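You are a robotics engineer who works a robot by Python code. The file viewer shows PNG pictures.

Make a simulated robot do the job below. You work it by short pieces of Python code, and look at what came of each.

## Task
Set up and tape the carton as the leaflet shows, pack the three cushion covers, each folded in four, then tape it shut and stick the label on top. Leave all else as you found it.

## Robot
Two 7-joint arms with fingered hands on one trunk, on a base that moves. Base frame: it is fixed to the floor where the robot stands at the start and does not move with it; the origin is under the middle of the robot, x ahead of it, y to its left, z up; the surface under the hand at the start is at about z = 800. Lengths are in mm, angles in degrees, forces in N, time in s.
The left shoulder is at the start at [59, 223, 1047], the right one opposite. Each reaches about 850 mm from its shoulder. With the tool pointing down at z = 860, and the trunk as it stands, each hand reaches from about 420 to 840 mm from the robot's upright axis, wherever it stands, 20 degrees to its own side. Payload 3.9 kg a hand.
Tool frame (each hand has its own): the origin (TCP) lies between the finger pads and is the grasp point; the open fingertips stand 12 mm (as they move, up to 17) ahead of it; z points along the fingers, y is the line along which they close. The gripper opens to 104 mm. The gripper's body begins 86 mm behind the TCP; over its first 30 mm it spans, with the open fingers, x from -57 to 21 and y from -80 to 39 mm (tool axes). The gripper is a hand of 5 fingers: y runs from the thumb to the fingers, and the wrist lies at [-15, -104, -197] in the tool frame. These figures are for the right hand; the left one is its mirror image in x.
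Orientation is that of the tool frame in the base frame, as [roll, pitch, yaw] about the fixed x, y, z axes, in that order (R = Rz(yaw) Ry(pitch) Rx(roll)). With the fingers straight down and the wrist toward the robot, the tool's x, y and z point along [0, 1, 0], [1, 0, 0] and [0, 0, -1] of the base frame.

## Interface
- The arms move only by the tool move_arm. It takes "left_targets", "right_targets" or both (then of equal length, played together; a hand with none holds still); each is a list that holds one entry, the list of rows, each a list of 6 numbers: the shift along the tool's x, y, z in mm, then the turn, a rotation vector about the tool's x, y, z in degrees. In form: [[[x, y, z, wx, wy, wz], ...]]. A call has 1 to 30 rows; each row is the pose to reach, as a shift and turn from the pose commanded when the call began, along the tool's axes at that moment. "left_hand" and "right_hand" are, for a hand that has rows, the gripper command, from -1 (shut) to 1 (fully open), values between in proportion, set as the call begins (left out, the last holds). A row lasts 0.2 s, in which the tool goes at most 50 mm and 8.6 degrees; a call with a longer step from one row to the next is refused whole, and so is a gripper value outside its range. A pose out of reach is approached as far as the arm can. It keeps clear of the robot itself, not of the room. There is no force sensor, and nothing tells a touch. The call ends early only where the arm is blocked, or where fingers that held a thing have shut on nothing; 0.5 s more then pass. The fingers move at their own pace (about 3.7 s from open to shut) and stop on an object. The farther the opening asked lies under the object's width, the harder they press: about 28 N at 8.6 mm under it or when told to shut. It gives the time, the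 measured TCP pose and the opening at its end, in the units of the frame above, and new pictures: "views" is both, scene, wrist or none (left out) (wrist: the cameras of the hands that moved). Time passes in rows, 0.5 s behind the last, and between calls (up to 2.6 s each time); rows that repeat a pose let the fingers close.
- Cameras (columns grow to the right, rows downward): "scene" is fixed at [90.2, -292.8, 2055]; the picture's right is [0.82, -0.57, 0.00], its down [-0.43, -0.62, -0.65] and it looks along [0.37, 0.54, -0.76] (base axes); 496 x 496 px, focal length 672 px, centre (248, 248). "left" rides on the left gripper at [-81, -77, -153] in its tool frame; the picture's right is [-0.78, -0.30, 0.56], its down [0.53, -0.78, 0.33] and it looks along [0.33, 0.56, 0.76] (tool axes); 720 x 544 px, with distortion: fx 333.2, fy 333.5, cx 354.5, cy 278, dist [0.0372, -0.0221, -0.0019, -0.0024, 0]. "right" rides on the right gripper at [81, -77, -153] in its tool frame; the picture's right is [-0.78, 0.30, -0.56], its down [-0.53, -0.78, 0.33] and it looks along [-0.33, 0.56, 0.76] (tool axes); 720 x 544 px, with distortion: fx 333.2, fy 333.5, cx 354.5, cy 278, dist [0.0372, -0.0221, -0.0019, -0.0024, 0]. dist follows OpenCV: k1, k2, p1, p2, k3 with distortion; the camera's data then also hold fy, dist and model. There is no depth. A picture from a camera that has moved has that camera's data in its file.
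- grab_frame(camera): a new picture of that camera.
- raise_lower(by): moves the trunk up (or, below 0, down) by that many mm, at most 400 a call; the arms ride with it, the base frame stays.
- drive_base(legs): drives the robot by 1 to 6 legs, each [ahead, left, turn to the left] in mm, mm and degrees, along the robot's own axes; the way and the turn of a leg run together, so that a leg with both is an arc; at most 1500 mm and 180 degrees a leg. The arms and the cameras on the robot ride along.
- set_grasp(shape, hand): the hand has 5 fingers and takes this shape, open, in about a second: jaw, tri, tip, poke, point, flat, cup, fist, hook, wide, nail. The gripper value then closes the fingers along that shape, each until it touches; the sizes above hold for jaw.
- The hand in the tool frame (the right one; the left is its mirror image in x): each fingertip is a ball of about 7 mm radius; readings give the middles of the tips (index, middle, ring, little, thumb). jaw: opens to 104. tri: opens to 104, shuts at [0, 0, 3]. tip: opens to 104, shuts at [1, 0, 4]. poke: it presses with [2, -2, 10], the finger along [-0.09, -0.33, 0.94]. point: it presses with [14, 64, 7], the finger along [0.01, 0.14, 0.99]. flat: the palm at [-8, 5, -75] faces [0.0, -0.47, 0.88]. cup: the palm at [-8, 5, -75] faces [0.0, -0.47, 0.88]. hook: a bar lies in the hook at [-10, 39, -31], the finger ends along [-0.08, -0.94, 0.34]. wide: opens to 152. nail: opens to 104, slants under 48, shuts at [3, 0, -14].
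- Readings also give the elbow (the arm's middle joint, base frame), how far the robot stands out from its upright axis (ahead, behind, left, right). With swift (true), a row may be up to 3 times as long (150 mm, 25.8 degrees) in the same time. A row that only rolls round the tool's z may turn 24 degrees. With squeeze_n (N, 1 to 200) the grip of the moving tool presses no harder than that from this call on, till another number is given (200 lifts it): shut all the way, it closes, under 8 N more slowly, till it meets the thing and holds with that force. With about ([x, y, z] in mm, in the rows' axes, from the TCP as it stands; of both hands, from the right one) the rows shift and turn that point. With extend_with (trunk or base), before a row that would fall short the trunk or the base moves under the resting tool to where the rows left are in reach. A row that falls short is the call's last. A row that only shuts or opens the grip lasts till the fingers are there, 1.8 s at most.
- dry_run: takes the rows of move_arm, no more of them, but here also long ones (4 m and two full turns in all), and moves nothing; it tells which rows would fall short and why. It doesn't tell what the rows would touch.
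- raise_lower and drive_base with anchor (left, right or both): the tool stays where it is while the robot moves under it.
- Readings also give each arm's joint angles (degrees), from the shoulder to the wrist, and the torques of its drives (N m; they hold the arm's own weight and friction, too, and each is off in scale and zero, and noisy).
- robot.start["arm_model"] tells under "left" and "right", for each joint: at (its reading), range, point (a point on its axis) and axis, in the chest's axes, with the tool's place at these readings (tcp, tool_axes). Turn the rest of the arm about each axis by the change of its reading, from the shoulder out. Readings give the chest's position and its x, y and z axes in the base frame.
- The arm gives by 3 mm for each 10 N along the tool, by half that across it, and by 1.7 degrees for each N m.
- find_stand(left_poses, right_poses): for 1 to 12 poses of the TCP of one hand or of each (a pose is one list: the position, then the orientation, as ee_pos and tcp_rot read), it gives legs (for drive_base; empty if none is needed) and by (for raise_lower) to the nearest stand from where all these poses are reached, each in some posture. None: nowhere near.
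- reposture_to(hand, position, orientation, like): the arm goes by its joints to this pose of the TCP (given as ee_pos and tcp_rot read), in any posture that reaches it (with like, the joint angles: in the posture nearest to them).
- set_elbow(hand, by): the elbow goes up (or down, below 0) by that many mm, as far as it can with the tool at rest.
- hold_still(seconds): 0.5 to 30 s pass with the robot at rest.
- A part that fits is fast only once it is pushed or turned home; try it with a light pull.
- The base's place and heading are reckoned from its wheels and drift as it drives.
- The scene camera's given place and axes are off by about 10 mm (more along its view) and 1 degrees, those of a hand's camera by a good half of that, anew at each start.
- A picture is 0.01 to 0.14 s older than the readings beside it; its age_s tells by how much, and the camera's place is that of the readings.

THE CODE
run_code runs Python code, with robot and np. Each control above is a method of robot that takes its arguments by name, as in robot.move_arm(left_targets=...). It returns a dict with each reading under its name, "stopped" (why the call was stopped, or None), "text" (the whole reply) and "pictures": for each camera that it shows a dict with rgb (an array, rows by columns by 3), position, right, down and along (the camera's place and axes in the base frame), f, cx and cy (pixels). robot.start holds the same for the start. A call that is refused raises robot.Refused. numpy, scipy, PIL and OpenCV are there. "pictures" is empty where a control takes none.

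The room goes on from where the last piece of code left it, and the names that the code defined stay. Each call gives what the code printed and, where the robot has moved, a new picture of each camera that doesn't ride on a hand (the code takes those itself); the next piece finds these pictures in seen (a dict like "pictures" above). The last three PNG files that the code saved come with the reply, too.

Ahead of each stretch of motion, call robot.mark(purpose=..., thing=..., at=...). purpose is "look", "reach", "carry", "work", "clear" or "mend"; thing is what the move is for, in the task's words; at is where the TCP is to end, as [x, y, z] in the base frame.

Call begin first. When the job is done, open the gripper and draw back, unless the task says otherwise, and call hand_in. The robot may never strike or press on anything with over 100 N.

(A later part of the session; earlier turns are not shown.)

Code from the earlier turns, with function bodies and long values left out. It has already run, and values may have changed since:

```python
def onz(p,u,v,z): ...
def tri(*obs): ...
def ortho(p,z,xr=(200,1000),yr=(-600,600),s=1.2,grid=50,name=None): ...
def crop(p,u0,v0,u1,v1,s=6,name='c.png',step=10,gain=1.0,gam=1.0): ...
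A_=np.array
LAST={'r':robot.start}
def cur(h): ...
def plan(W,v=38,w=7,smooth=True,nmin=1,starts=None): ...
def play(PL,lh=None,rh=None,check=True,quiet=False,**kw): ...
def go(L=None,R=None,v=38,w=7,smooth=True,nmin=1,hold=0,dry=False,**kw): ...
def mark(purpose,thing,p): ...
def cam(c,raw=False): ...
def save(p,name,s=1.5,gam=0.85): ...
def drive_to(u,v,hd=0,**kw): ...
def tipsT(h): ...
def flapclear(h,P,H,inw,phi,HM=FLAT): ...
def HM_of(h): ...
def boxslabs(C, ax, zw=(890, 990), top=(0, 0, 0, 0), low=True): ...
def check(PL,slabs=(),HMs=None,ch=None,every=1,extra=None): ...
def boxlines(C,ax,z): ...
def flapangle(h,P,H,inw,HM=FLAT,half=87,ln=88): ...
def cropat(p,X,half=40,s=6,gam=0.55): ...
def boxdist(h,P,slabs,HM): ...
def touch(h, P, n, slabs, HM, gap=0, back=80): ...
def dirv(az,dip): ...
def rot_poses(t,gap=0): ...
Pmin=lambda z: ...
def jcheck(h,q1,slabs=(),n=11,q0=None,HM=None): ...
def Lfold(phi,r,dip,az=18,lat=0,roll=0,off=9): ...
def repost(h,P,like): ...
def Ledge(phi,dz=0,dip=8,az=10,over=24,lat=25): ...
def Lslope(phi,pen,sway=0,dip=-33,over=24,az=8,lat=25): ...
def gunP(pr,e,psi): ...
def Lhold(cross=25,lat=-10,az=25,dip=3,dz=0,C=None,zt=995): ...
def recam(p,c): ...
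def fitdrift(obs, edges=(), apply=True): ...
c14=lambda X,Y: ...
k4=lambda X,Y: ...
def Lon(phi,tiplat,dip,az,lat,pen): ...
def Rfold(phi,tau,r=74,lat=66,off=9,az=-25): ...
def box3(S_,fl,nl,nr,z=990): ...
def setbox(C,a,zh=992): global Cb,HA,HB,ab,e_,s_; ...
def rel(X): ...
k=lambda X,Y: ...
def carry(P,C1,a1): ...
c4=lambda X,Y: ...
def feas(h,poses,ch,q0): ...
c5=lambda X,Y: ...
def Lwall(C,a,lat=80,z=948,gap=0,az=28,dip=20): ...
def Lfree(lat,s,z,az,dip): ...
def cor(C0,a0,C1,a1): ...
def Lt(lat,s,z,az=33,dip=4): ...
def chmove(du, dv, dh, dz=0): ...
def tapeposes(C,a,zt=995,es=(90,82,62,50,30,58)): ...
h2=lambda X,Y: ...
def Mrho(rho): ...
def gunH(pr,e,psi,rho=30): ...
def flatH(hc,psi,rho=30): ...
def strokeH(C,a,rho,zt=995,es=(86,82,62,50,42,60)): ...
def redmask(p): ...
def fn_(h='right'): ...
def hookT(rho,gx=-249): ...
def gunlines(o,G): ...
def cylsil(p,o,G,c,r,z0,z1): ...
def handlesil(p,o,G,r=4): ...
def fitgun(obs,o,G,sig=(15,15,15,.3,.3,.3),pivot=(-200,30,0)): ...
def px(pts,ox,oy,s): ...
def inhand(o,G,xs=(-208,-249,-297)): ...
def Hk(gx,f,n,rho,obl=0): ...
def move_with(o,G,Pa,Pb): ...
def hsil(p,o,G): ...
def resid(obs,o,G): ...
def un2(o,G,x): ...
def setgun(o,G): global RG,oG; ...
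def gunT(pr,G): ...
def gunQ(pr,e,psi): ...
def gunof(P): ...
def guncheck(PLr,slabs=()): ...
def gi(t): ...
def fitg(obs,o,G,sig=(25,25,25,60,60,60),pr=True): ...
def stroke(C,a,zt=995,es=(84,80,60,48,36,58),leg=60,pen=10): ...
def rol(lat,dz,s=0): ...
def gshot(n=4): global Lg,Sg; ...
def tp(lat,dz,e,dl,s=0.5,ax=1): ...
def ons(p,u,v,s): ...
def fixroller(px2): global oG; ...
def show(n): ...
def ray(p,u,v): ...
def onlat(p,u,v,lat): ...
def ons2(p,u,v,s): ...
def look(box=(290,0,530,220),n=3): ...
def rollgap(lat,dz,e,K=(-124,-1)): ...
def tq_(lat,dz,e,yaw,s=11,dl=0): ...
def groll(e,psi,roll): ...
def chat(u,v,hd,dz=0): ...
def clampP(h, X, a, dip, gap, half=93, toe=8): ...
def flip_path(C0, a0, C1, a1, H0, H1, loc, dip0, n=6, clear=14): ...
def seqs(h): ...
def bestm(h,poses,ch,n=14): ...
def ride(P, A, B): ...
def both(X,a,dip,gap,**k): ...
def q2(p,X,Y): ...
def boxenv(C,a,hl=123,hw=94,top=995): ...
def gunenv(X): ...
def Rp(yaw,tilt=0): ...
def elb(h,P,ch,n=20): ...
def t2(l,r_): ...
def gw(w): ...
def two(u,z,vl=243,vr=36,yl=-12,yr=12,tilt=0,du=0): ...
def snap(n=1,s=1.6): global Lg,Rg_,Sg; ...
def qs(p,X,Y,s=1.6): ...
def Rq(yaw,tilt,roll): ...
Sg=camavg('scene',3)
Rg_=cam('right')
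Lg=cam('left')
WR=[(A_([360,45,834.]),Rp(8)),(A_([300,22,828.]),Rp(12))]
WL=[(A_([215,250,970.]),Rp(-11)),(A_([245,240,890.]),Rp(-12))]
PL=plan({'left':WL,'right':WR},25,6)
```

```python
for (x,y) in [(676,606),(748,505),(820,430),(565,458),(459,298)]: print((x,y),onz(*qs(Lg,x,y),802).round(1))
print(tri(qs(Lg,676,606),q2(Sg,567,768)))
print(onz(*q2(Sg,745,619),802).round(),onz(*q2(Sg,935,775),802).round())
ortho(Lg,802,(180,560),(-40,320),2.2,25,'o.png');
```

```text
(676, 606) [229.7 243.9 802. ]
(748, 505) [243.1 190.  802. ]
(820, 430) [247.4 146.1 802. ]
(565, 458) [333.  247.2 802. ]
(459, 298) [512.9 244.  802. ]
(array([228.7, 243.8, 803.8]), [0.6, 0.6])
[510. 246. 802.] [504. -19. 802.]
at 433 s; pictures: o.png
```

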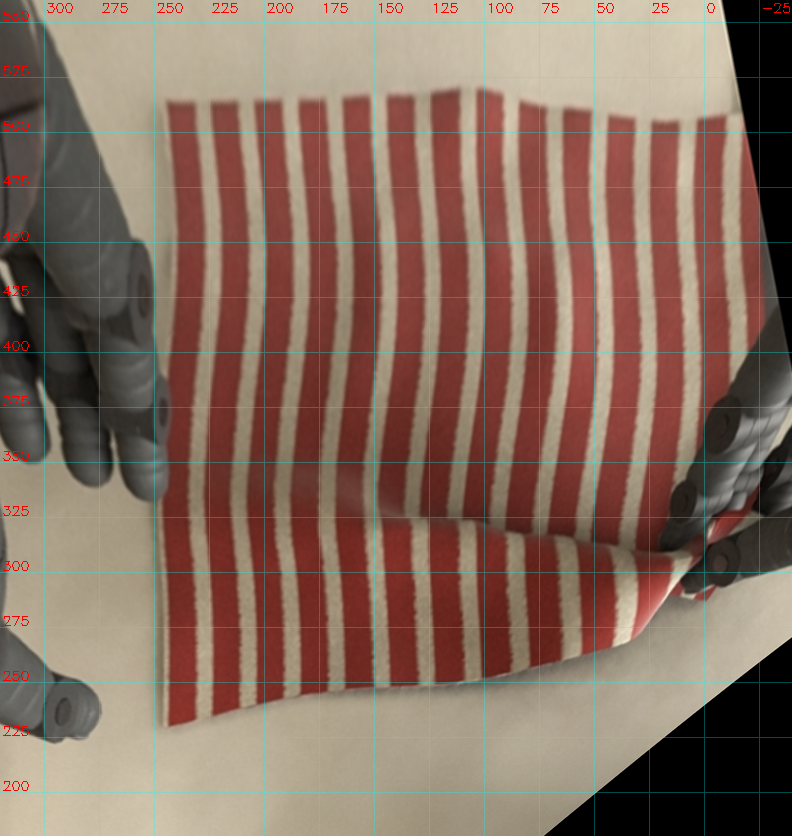

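```python
Pl=(A_([274,216,810.5]),Rp(-14))
PL=plan({'left':[(A_([270,220,840.]),Rp(-14)),Pl],'right':[cur('right')]*2},20,6); check(PL)
mark('reach','red cushion cover',Pl[0])
go(L=[(A_([271,219,840.]),Rp(-14)),Pl],v=20)
go(L=Pl,lh=-1,squeeze_n=12,hold=10)
mark('work','red cushion cover: fold in half',[250,228,890])
a=two(277,835,222,23,-14,13,du=-8); b=two(262,870,227,23,-13,13)
go(L=[a[0],b[0]],R=[a[1],b[1]],v=16)
print(LAST['r']['left_fingertips'])
snap()
```

```text
left n 6 ikerr 0 marg 40 q [  76.   32. -100.   91.   41.  -51.   65.] {'table': (-1, 'fing', 5), 'carton': (9, 'fore', 5)}
right n 6 ikerr 0 marg 52 q [ 65.  29. -79.  86.  39. -60.  52.] {'table': (15, 'fing', 0), 'disp': (89, 'palm', 0), 'gun': (67, 'thumb', 0)}
hands 33 4
L p [274.5 215.9 813.2] dp [ 0.5 -0.1  2.7] dr [ 0.1 -0.1  0.1] w 57.3 q [  80.   32. -105.   91.   42.  -49.   68.] tq [13.2 -0.1  5.2  0.2 -0.2  0.1 -0.1]
L p [275.4 215.4 813.5] dp [ 1.4 -0.6  3. ] dr [ 0.  -0.3 -0. ] w 0.0 q [  80.   32. -105.   91.   42.  -49.   68.] tq [13.1  0.9  4.7  0.4 -0.2 -0.1 -0.1]
L p [261.8 227.  869.7] dp [-0.2 -0.  -0.3] dr [-0.2 -0.1 -0.1] w 0.0 q [  86.   36. -104.  100.   47.  -55.   68.] tq [15.8  2.   6.5 -0.6 -0.7 -0.8 -0.2]
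R p [261.2  25.1 870.4] dp [-0.8  2.1  0.4] dr [ 0.  -0.   0.1] w 0.0 q [ 67.  34. -78.  99.  40. -68.  55.] tq [13.9  3.4  7.2  1.3 -0.5 -0.3 -0.2]
[[-8.6, 4.5, 4.7], [10.5, 2.4, 4.4], [27.6, 0.2, -0.2], [42.9, 1.7, -11.4], [-1.3, -9.7, 3.3]]
at 441 s; pictures: scene, l.png, r.png, s.png
```

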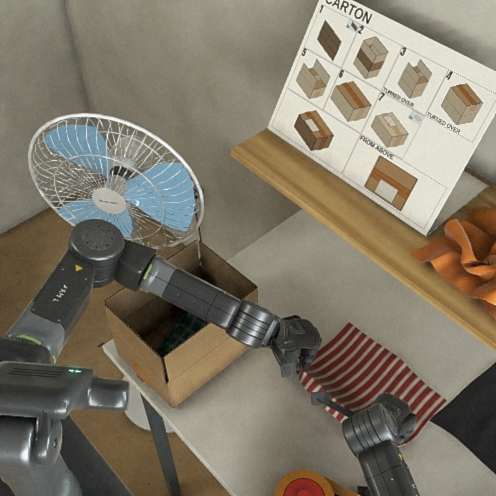

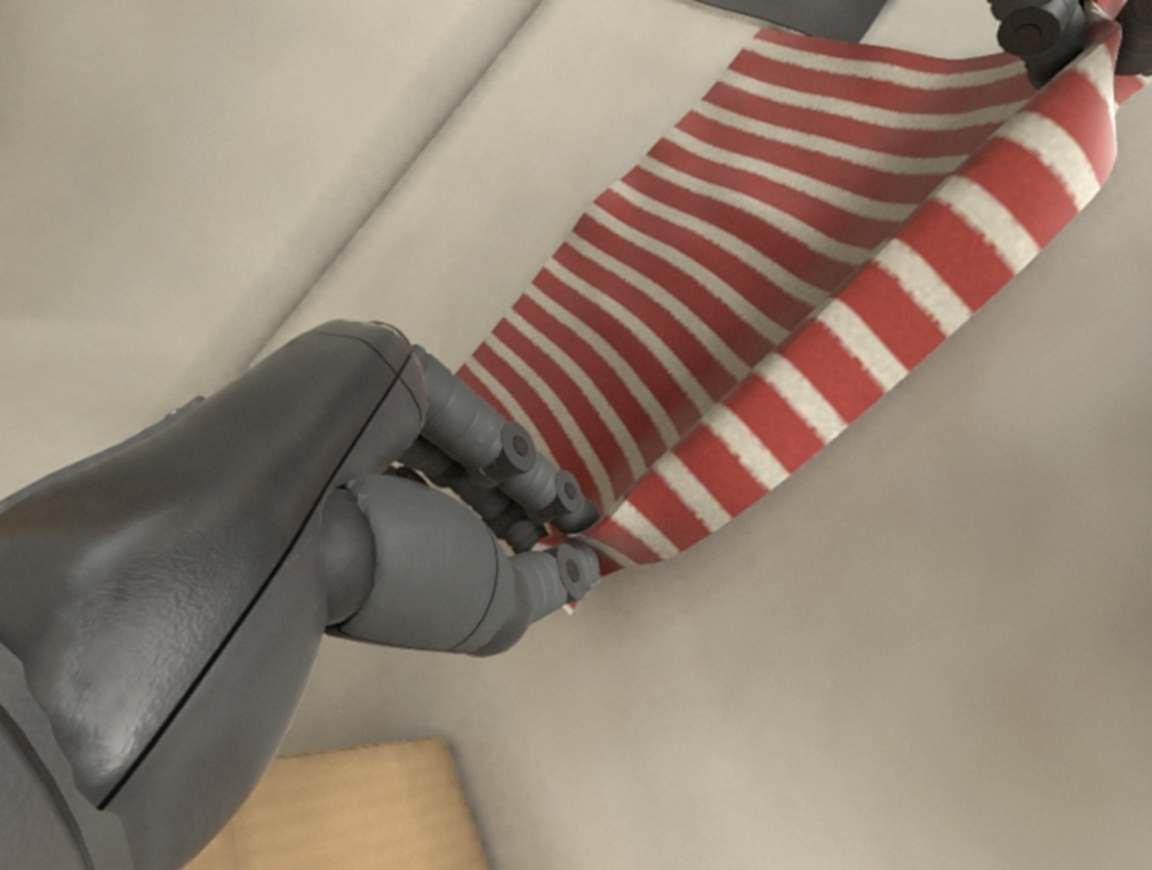

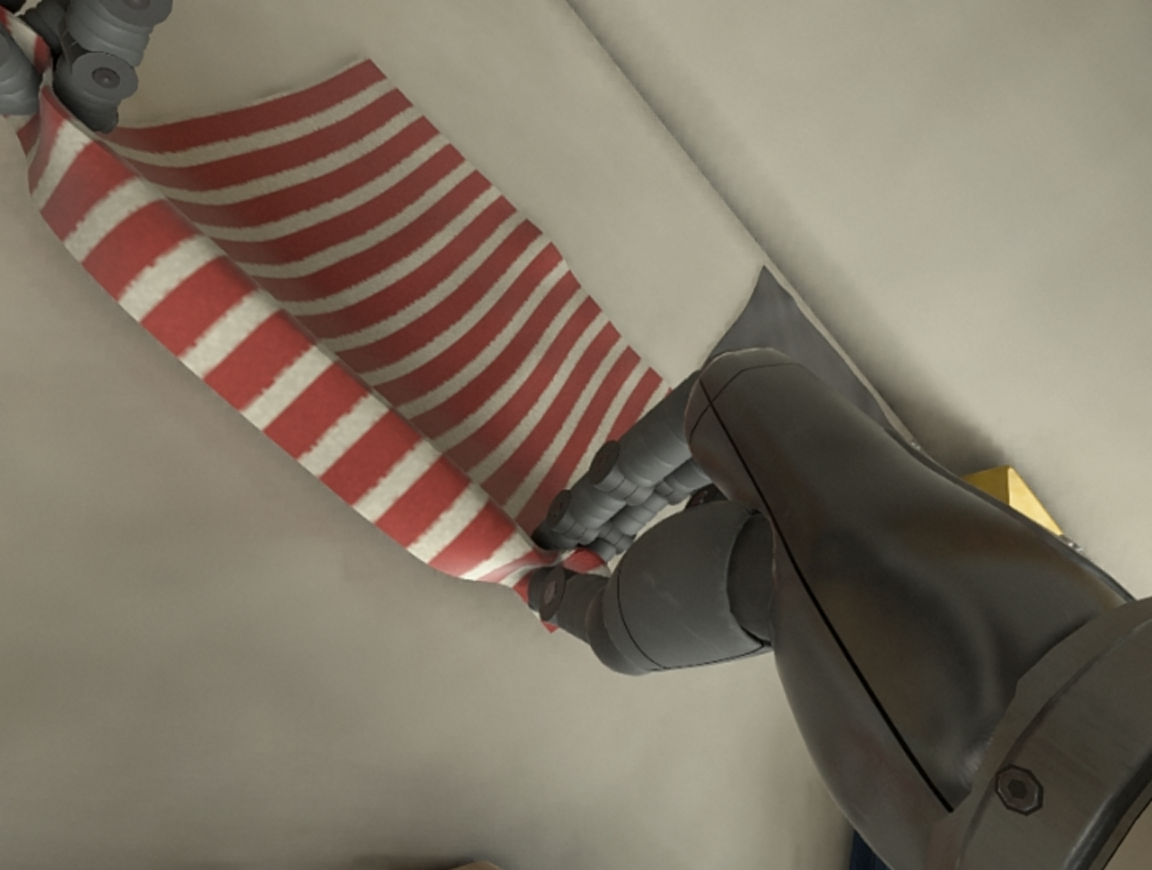

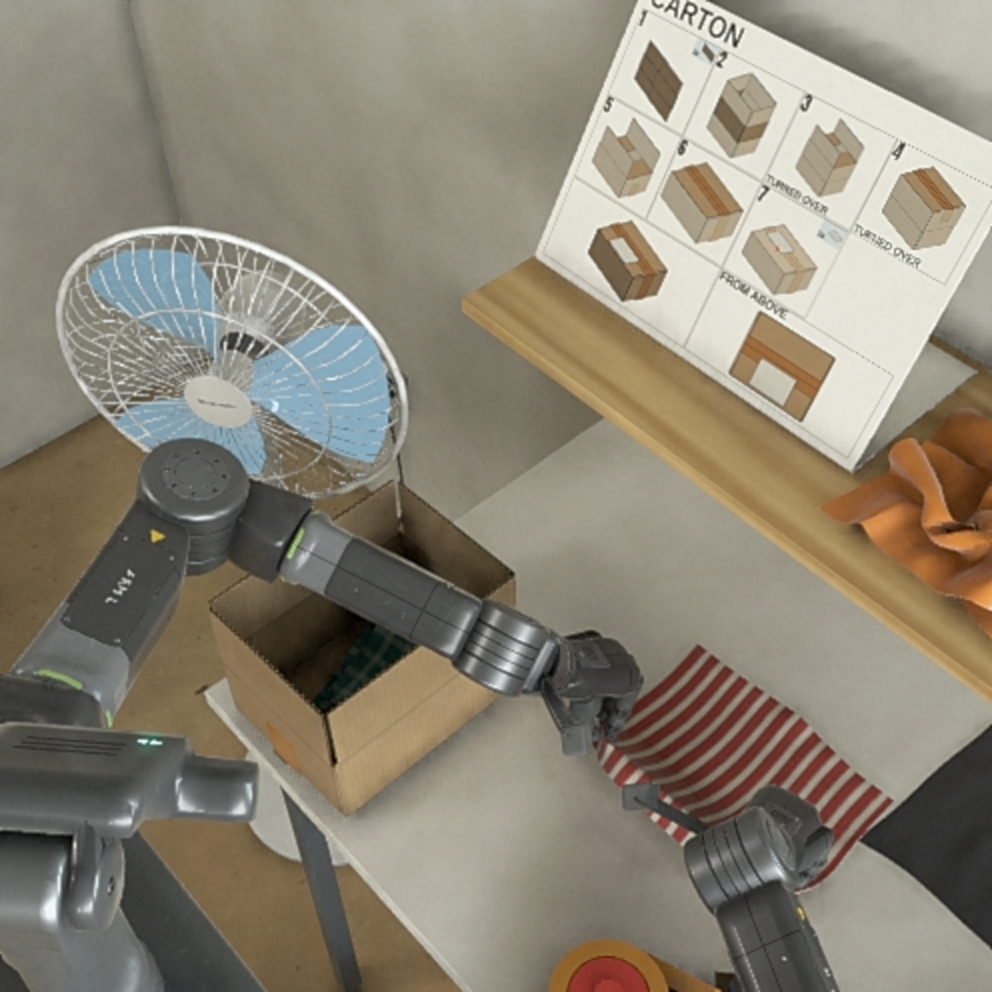

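```python
fl=tri(qs(Rg_,368,58),q2(Sg,699,645)); fr=tri(qs(Lg,764,28),q2(Sg,893,801)); print(fl,fr)
print(onz(*qs(Rg_,368,58),802),onz(*qs(Lg,764,28),802), onz(*qs(Rg_,550,240),803))
print('held corners',tri(qs(Lg,570,614),qs(Rg_,2,40)),onz(*qs(Rg_,552,633),850), onz(*qs(Lg,570,614),850))
Wp=[two(275,888,222,23,-13,13),two(315,882,221,22,-13,13,tilt=-4),two(355,862,220,21,-13,13,tilt=-8),two(388,830,219,20,-13,13,tilt=-12)]
PL=plan({'left':[w[0] for w in Wp],'right':[w[1] for w in Wp]},18,5); check(PL)
```

```text
(array([442. , 255.3, 807.7]), [0.3, 0.3]) (array([445.2,  -8.7, 805.2]), [0.5, 0.5])
[449.04 259.95 802.  ] [448.52 -11.32 802.  ] [460.17 120.35 803.  ]
held corners (array([246.4, 234.1, 873.1]), [8.3, 8.3]) [245.73   5.15 850.  ] [248.06 245.13 850.  ]
left n 10 ikerr 0 marg 33 q [ 79.  10. -93.  39.  77. -53.  21.] {'table': (16, 'fing', 9), 'shelf': (44, 'wrist', 9), 'carton': (45, 'fore', 9)}
right n 10 ikerr 0 marg 32 q [ 74.   9. -75.  38.  62. -59.  18.] {'table': (16, 'fing', 9), 'shelf': (44, 'wrist', 9), 'disp': (91, 'fing', 0), 'gun': (72, 'thumb', 0)}
hands 16 9
at 441 s; pictures: none, as the robot has not moved
```

```python
Wp=[two(277,886,225,24,-14,14),two(317,882,224,24,-14,14,tilt=-4),two(357,862,224,24,-15,15,tilt=-8),two(391,831,224,24,-15,15,tilt=-11)]
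PL=plan({'left':[w[0] for w in Wp],'right':[w[1] for w in Wp]},18,5); check(PL)
mark('work','red cushion cover: fold in half',Wp[-1][0][0])
play(PL); snap()
```

```text
left n 10 ikerr 0 marg 34 q [ 79.  11. -93.  40.  78. -52.  18.] {'table': (18, 'fing', 9), 'shelf': (44, 'wrist', 8), 'carton': (42, 'fore', 9)}
right n 10 ikerr 0 marg 31 q [ 74.   8. -75.  38.  62. -58.  16.] {'table': (18, 'fing', 9), 'shelf': (44, 'wrist', 8), 'disp': (92, 'fing', 0), 'gun': (73, 'thumb', 0)}
hands 23 9
L p [391.9 224.8 830.8] dp [ 0.9  0.8 -0.2] dr [0.  0.  0.1] w 0.0 q [ 80.  11. -97.  40.  81. -51.  19.] tq [19.6  1.2  4.2 -1.3 -0.4  0.3 -0.2]
R p [391.   25.6 831.1] dp [0.  1.6 0.1] dr [ 0.3  0.1 -0. ] w 0.0 q [ 73.   9. -75.  39.  62. -58.  16.] tq [16.9  1.4  3.4  1.9 -0.3  0.6 -0.2]
at 444 s; pictures: scene, l.png, r.png, s.png
```

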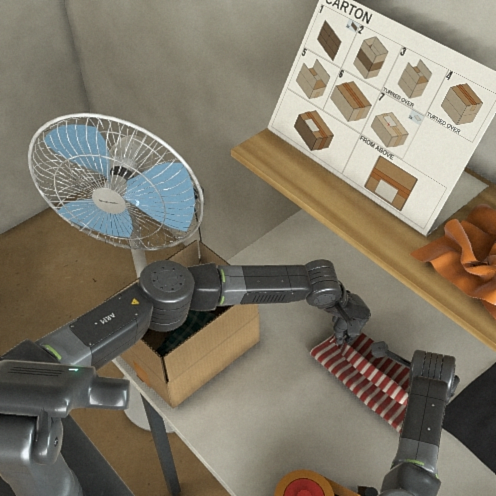

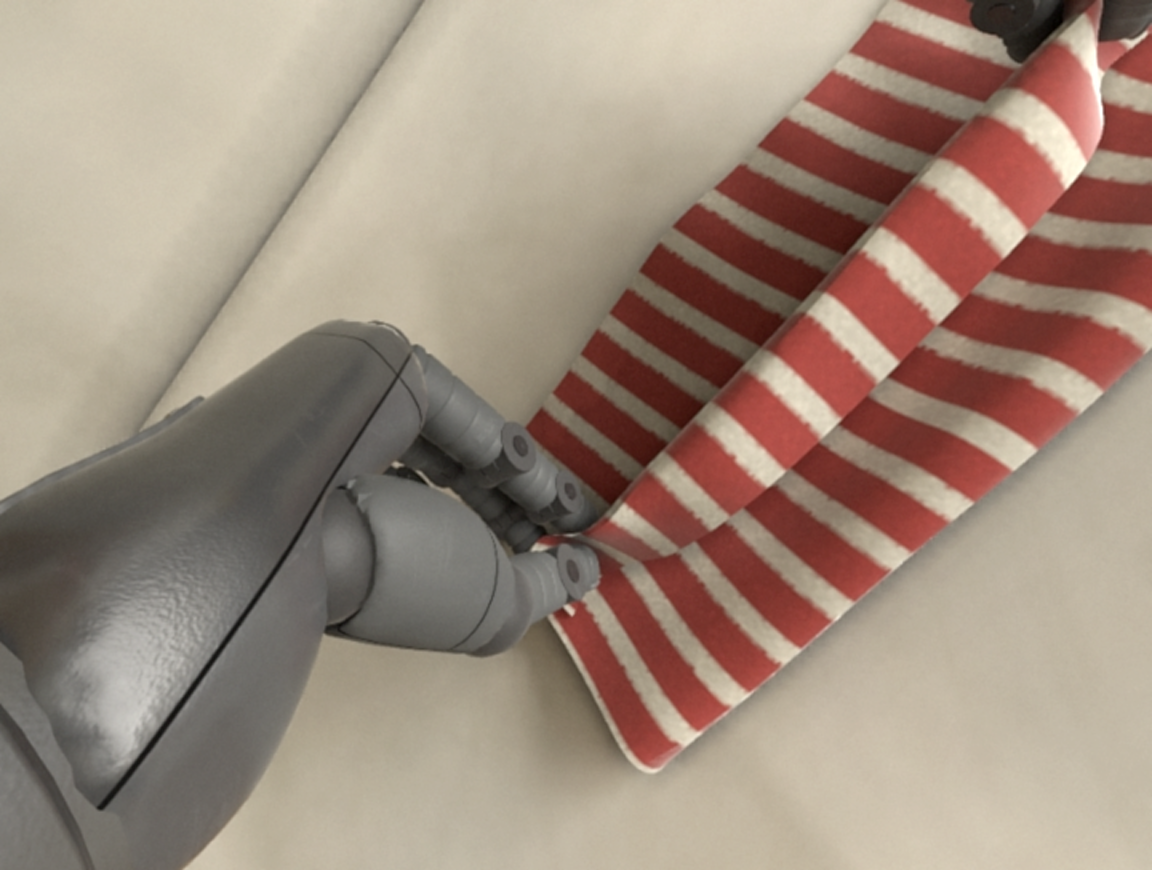

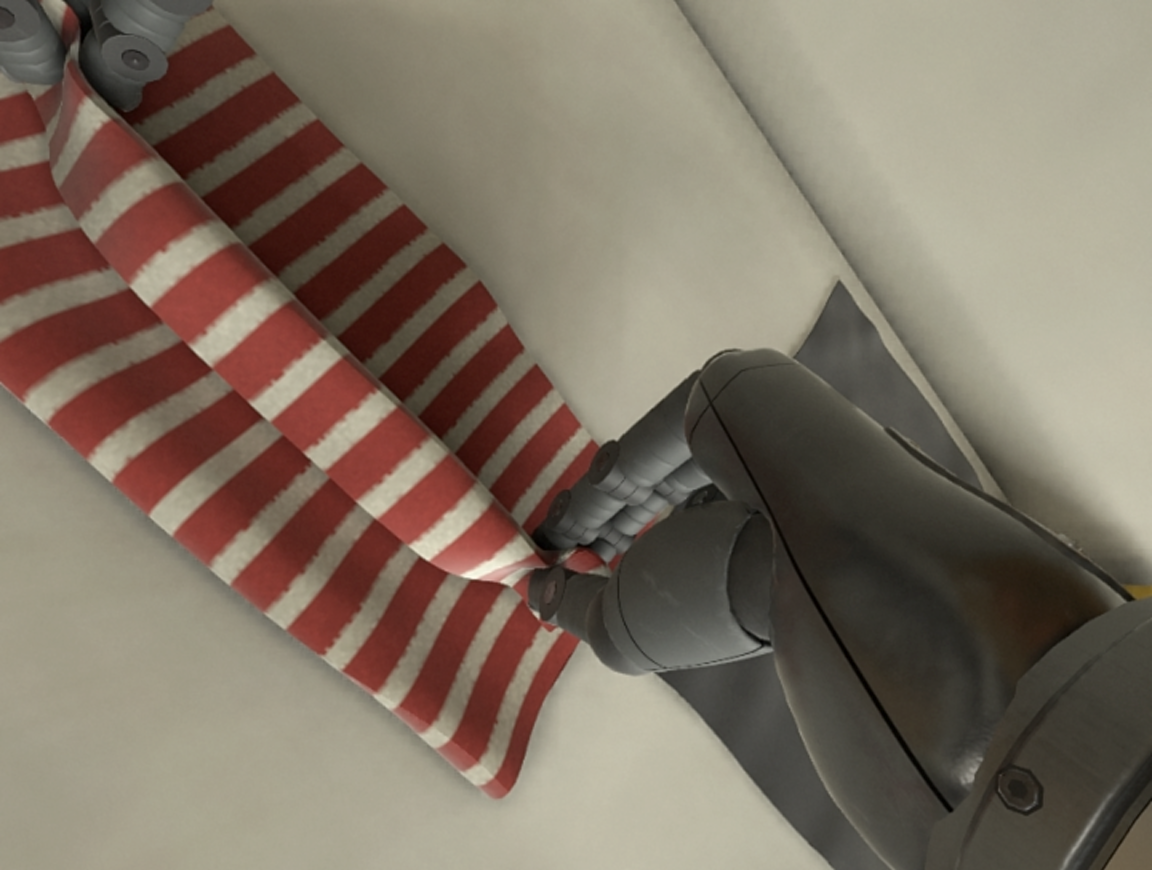

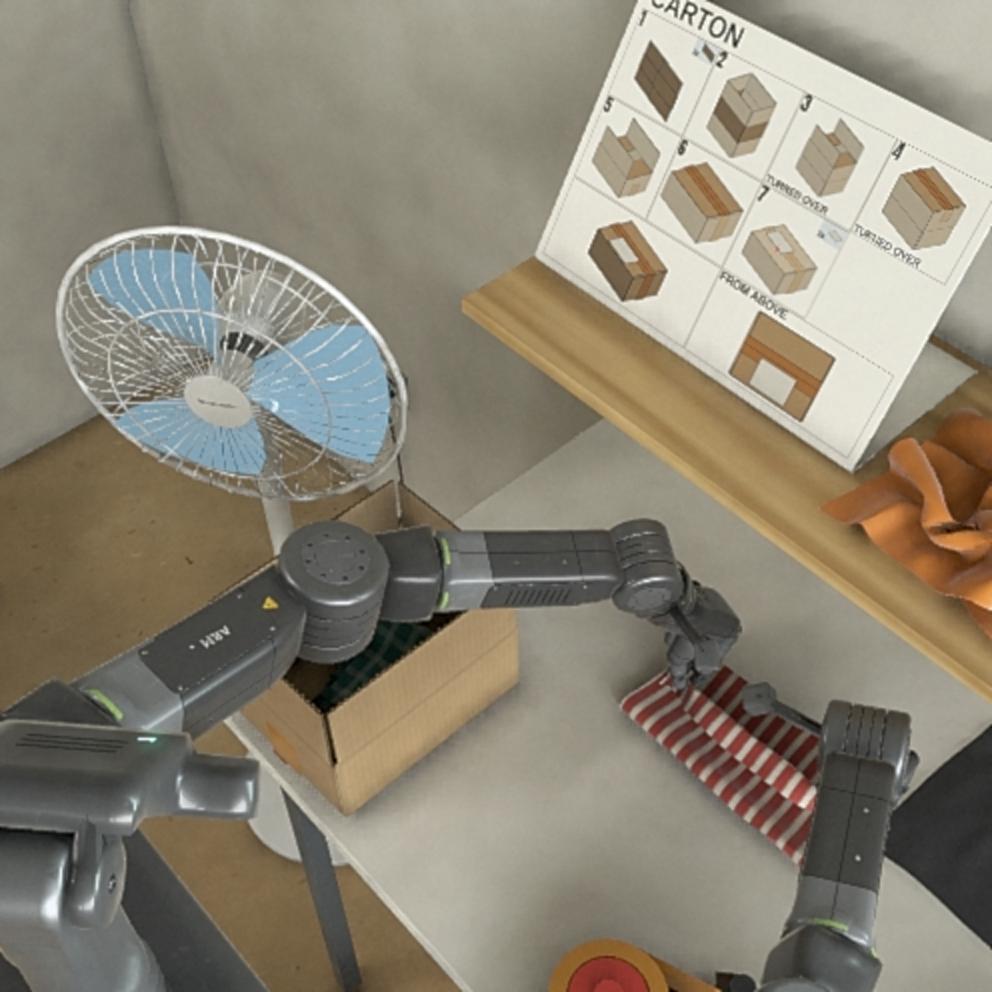

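```python
print('fold L',tri(qs(Lg,652,770),q2(Sg,621,707)),onz(*qs(Lg,652,770),808).round(),onz(*qs(Lg,900,562),808).round(),'fold R',onz(*qs(Rg_,500,797),808).round(),onz(*qs(Rg_,220,580),808).round())
print('far',onz(*qs(Rg_,212,8),805).round(),onz(*qs(Rg_,483,283),805).round(),onz(*qs(Rg_,595,440),805).round(),onz(*qs(Lg,530,425),805).round())
```

```text
fold L (array([321.5, 257.6, 806.2]), [0.2, 0.2]) [322. 257. 808.] [320. 155. 808.] fold R [323. -19. 808.] [318.  96. 808.]
far [446. 244. 805.] [456. 117. 805.] [447.  37. 805.] [447. 212. 805.]
at 444 s; pictures: none, as the robot has not moved
```

```python
a=two(378,830,224,24,-15,15,tilt=-11)
go(L=a[0],R=a[1],v=8)
mark('clear','red cushion cover',[420,224,880])
go(L=a[0],R=a[1],lh=gw(44),rh=gw(44),hold=5)
snap()
```

```text
L p [378.4 224.7 829.7] dp [ 0.4  0.7 -0.3] dr [-0.  -0.1  0.1] w 0.0 q [ 81.  14. -98.  47.  79. -51.  24.] tq [19.2  1.   4.9 -1.4 -0.5  0.  -0.2]
R p [378.   25.3 829.7] dp [-0.   1.3 -0.3] dr [ 0.2 -0.   0.1] w 0.0 q [ 72.  12. -76.  46.  60. -59.  21.] tq [16.8  1.5  4.5  1.5 -0.4  0.4 -0.1]
L p [378.3 224.8 829.7] dp [ 0.3  0.8 -0.3] dr [0.  0.  0.1] w 42.4 q [ 81.  14. -98.  47.  79. -51.  24.] tq [19.3 -0.3  5.1 -0.2 -0.2  0.6 -0. ]
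R p [377.9  24.7 829.5] dp [-0.1  0.7 -0.5] dr [0.2 0.1 0.1] w 43.6 q [ 72.  12. -76.  46.  60. -59.  21.] tq [16.4 -0.3  5.5  2.5  0.   0.8 -0.1]
at 447 s; pictures: scene, l.png, r.png, s.png
```

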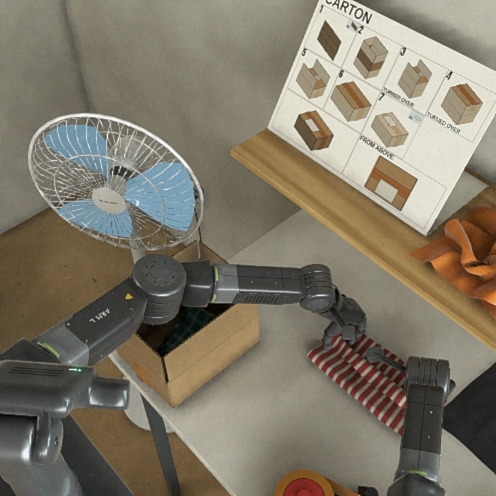

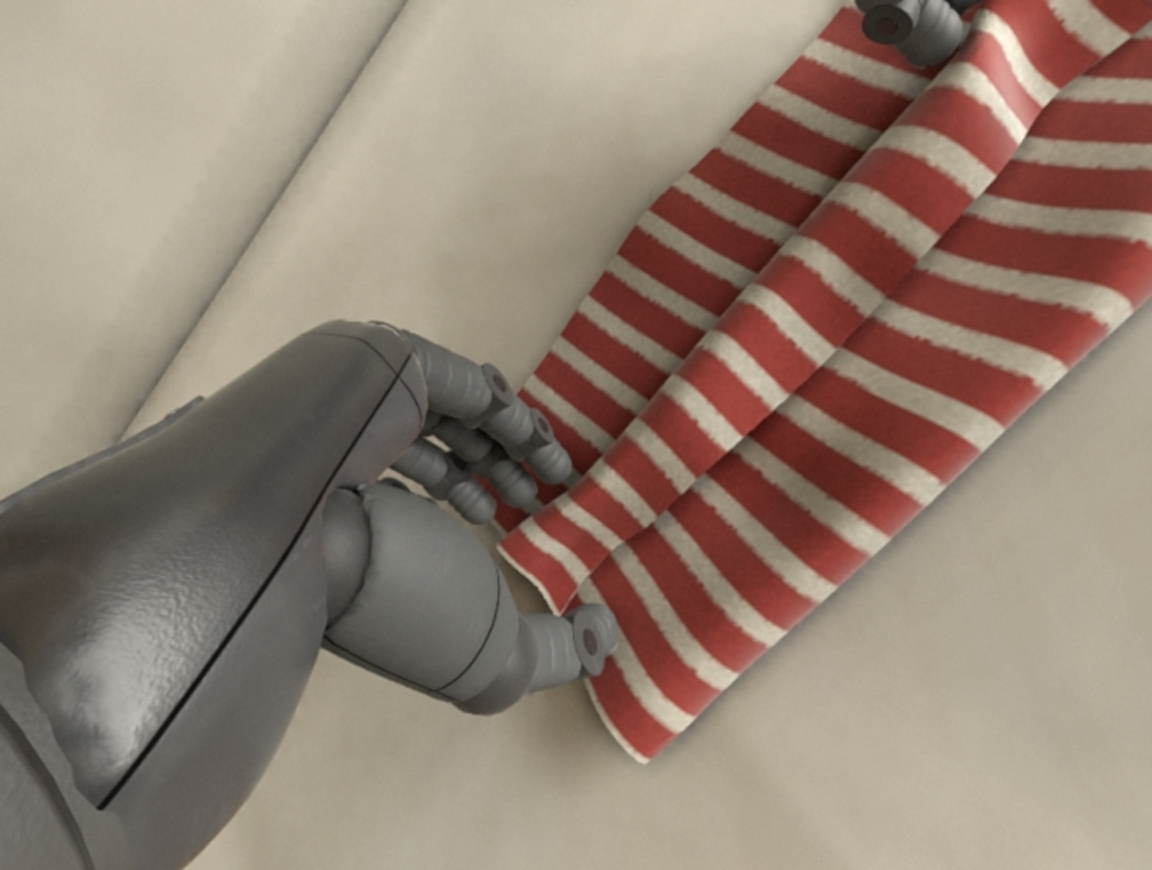

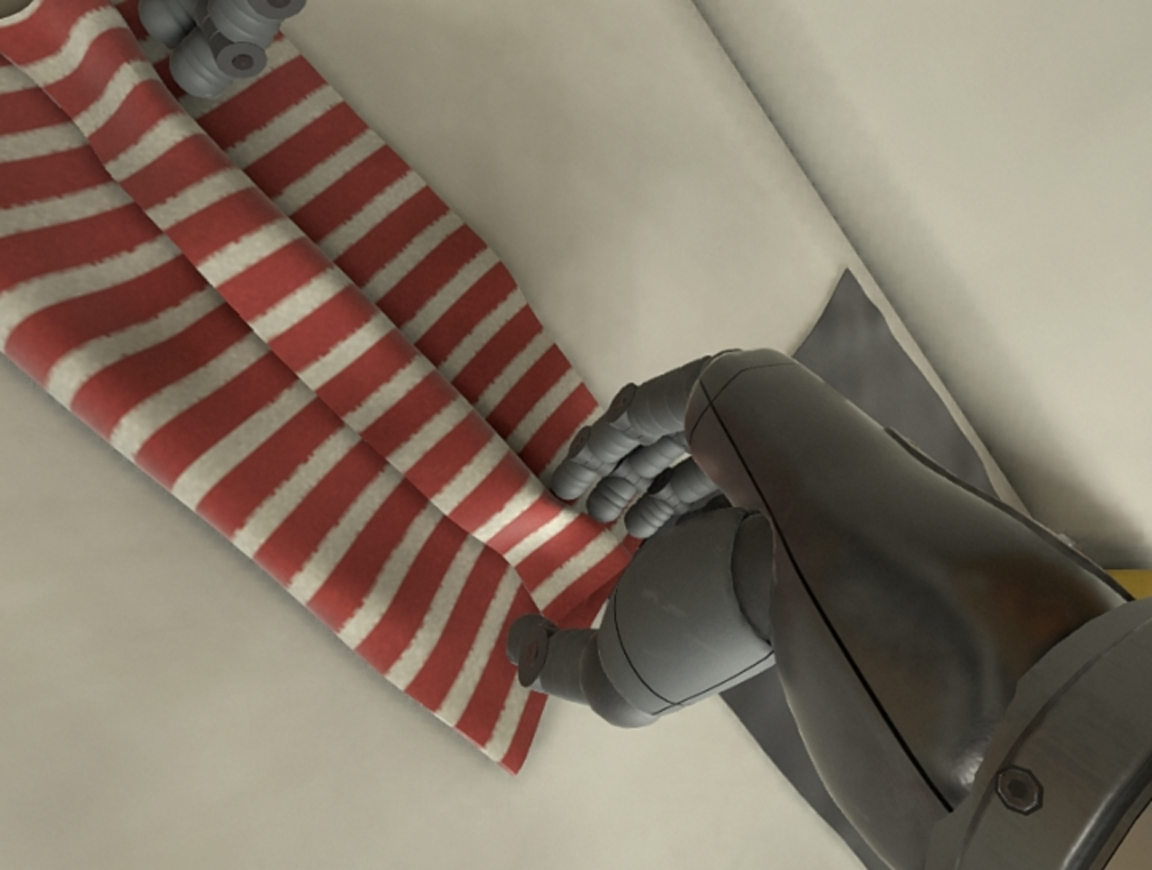

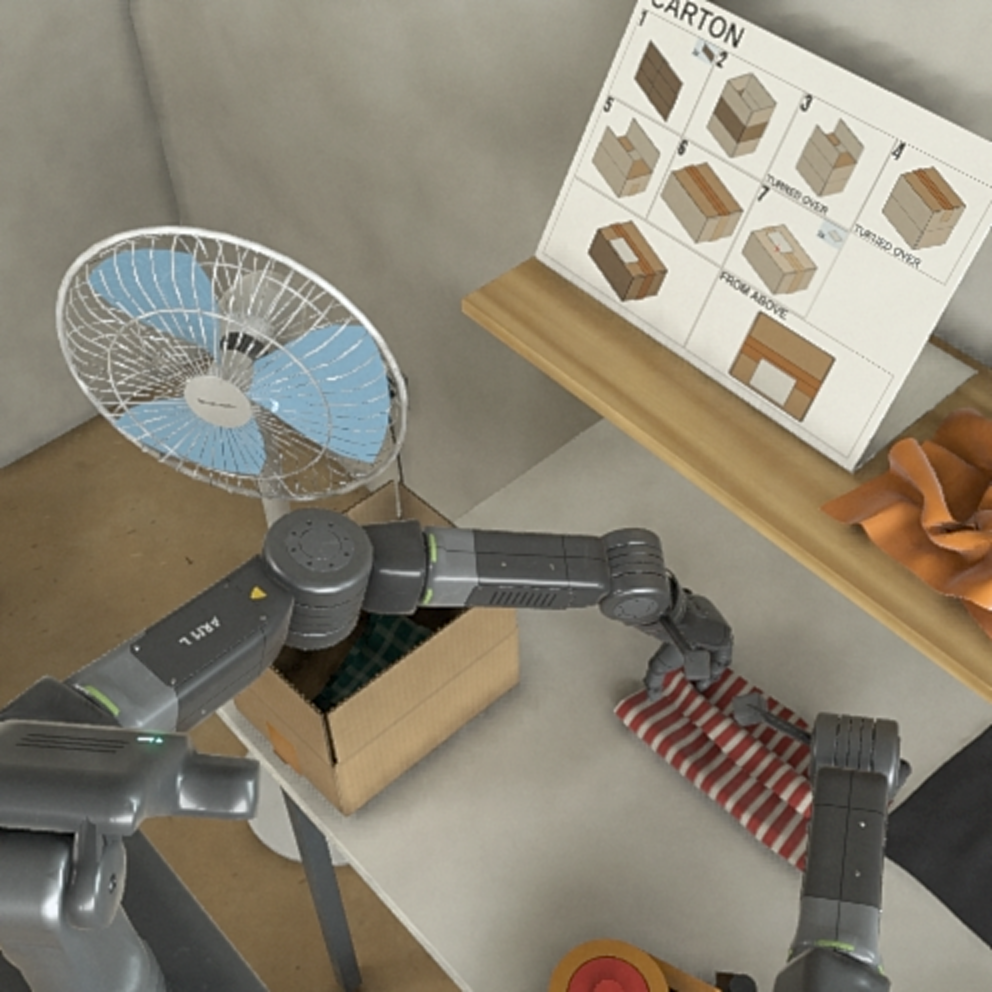

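```python
print(tri(qs(Lg,560,613),qs(Rg_,-2,33)))
# edge points at stripes
print(tipsT('left').round(),tipsT('right').round())
print('fold',onz(*qs(Lg,645,763),808).round(),onz(*qs(Rg_,517,774),808).round())
crop(Lg,290,270,440,420,7,'c.png'); crop(Rg_,270,280,430,440,6,'c2.png')
for a_,b_ in [((608,553),(48,92)),((652,524),(98,160)),((697,483),(143,212)),((741,441),(190,262))]:
    print(tri(qs(Lg,*a_),qs(Rg_,*b_)))
```

```text
(array([368.2, 250.3, 808.3]), [1.8, 1.8])
[[403. 211. 820.]
 [408. 228. 820.]
 [414. 244. 824.]
 [422. 258. 836.]
 [348. 233. 832.]] [[403.  38. 820.]
 [408.  21. 820.]
 [413.   5. 822.]
 [420.  -8. 835.]
 [349.  17. 832.]]
fold [311. 257. 808.] [319. -19. 808.]
(array([361.7, 212.2, 832.7]), [0.0, 0.0])
(array([360.1, 196.8, 826.5]), [0.3, 0.3])
(array([357. , 176.6, 834. ]), [0.2, 0.2])
(array([355.4, 159.2, 837.9]), [0.2, 0.2])
at 447 s; pictures: c.png, c2.png
```

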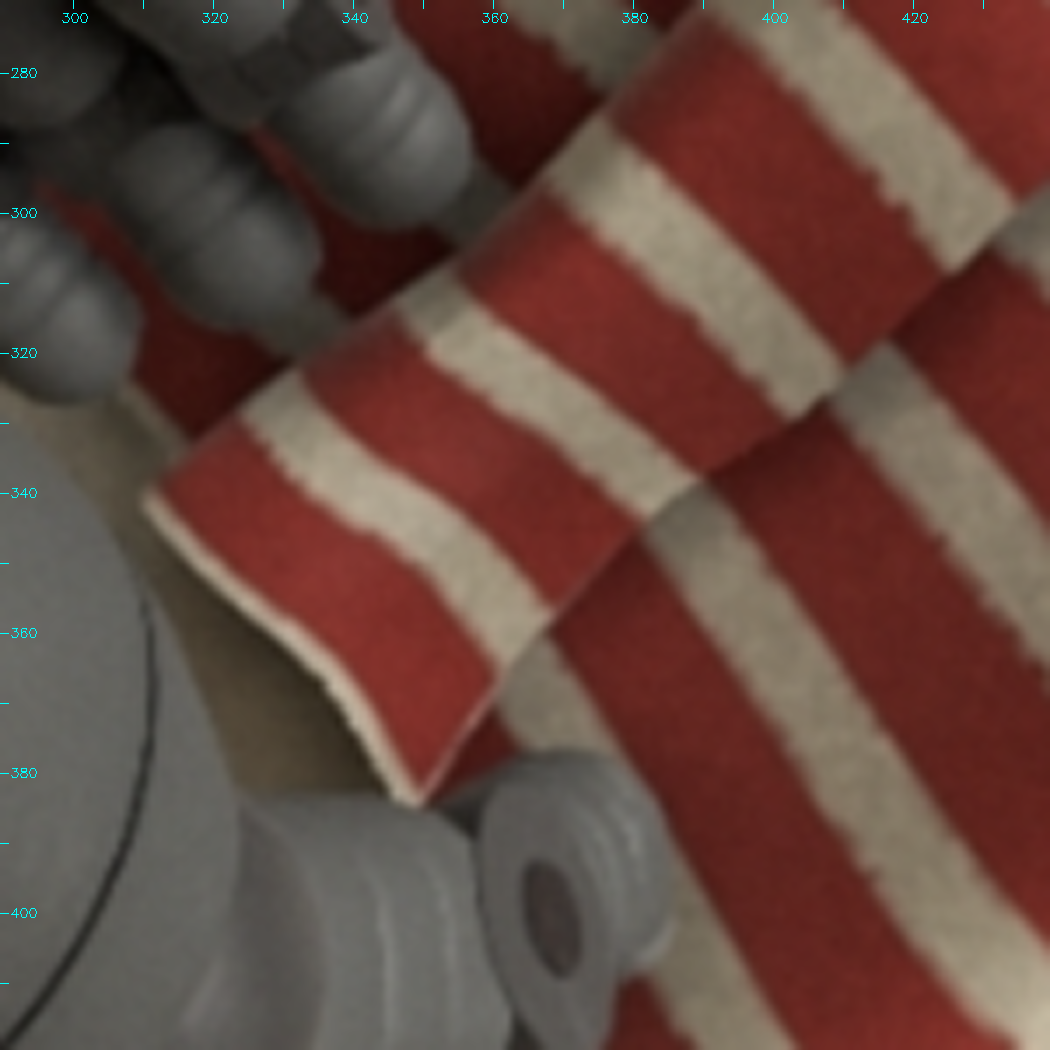

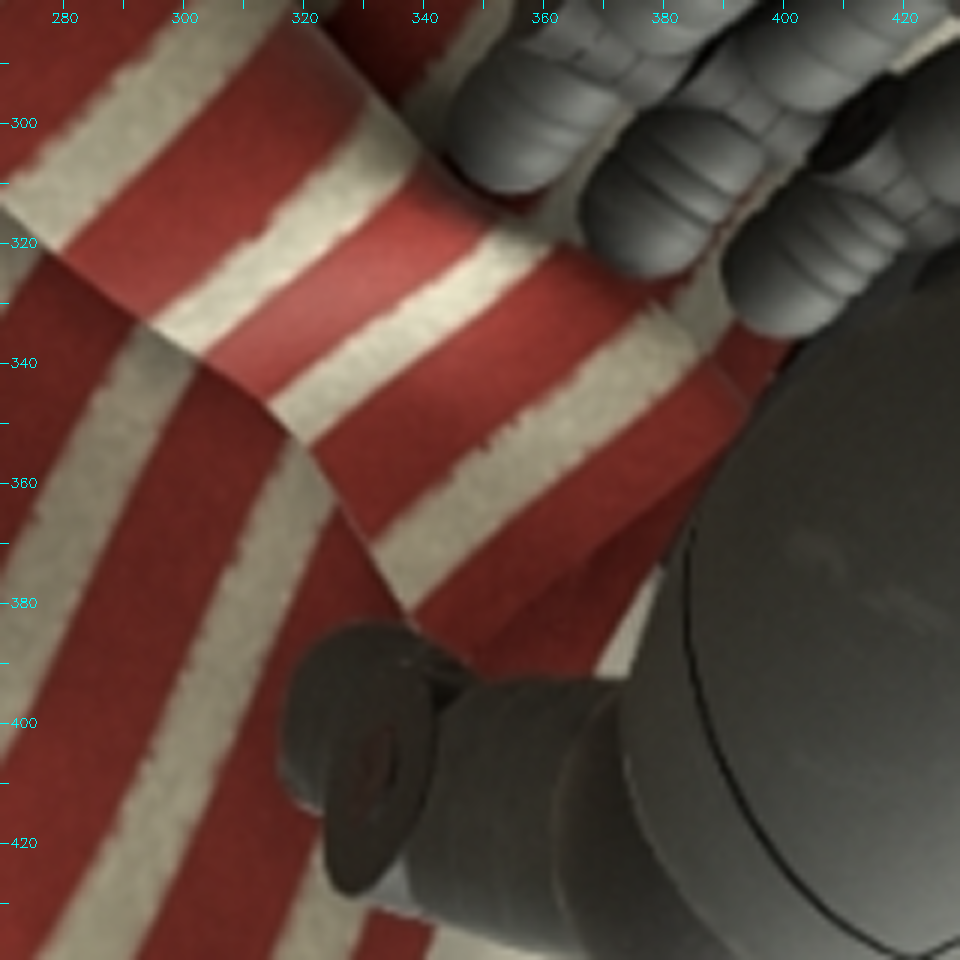

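```python
Wb=[two(383,821,220,26,-15,15,tilt=-3),two(402,821,220,26,-15,15,tilt=0),two(425,829,220,26,-15,15,tilt=0),two(442,850,220,26,-15,15,tilt=-2),two(438,872,220,26,-15,15,tilt=-2)]
PL=plan({'left':[w[0] for w in Wb],'right':[w[1] for w in Wb]},12,4); check(PL)
for w in Wb: print((w[0][0]+w[0][1]@[0,-29.7,3.1]).round(),(w[0][0]+w[0][1]@[-6,29,3.8]).round())
go(L=[w[0] for w in Wb],R=[w[1] for w in Wb],dry=True);
```

```text
left n 10 ikerr 0 marg 24 q [ 81.   9. -90.  34.  77. -46.  15.] {'table': (8, 'fing', 1), 'shelf': (13, 'wrist', 9), 'carton': (21, 'fore', 3)}
right n 10 ikerr 0 marg 22 q [ 76.   6. -73.  32.  61. -51.  13.] {'table': (7, 'fing', 1), 'shelf': (13, 'wrist', 9), 'disp': (109, 'fore', 2)}
hands 24 0
[354. 228. 819.] [409. 207. 816.]
[373. 228. 818.] [428. 207. 817.]
[396. 228. 826.] [451. 207. 825.]
[413. 228. 848.] [468. 207. 845.]
[409. 228. 870.] [464. 207. 867.]
5 rows: every row is in reach
left fingertips at the last pose, as now bent (base frame): [[763.0, 271.0, 867.0], [765.0, 287.0, 867.0], [768.0, 304.0, 871.0], [772.0, 319.0, 883.0], [704.0, 284.0, 870.0]]
right fingertips at the last pose, as now bent (base frame): [[785.0, 105.0, 867.0], [792.0, 90.0, 867.0], [800.0, 74.0, 870.0], [806.0, 62.0, 883.0], [733.0, 77.0, 870.0]]
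at 447 s; pictures: scene
```

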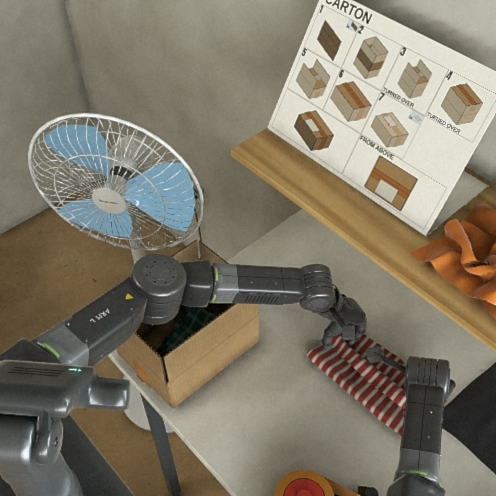

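```python
Wb=[two(383,819,220,26,-15,15,tilt=-3),two(402,819,220,26,-15,15,tilt=0),two(425,828,220,26,-15,15,tilt=0),two(440,852,220,26,-15,15,tilt=-1)]
mark('work','red cushion cover: smooth the edge',Wb[-1][0][0])
go(L=[w[0] for w in Wb],R=[w[1] for w in Wb],v=12,w=4,lh=gw(56),rh=gw(56)); snap()
```

```text
L p [440.2 219.4 851.8] dp [ 0.2 -0.6 -0.2] dr [-0.2 -0.  -0.1] w 55.7 q [ 81.   8. -95.  33.  80. -42.  15.] tq [20.4  0.3  3.7 -0.2 -0.2  0.8 -0. ]
R p [440.8  27.  851. ] dp [ 0.8  1.  -1. ] dr [0.1 0.  0.1] w 53.7 q [ 75.   6. -73.  30.  62. -47.  12.] tq [17.   0.2  4.   2.7  0.   1.  -0. ]
at 449 s; pictures: scene, l.png, r.png, s.png
```

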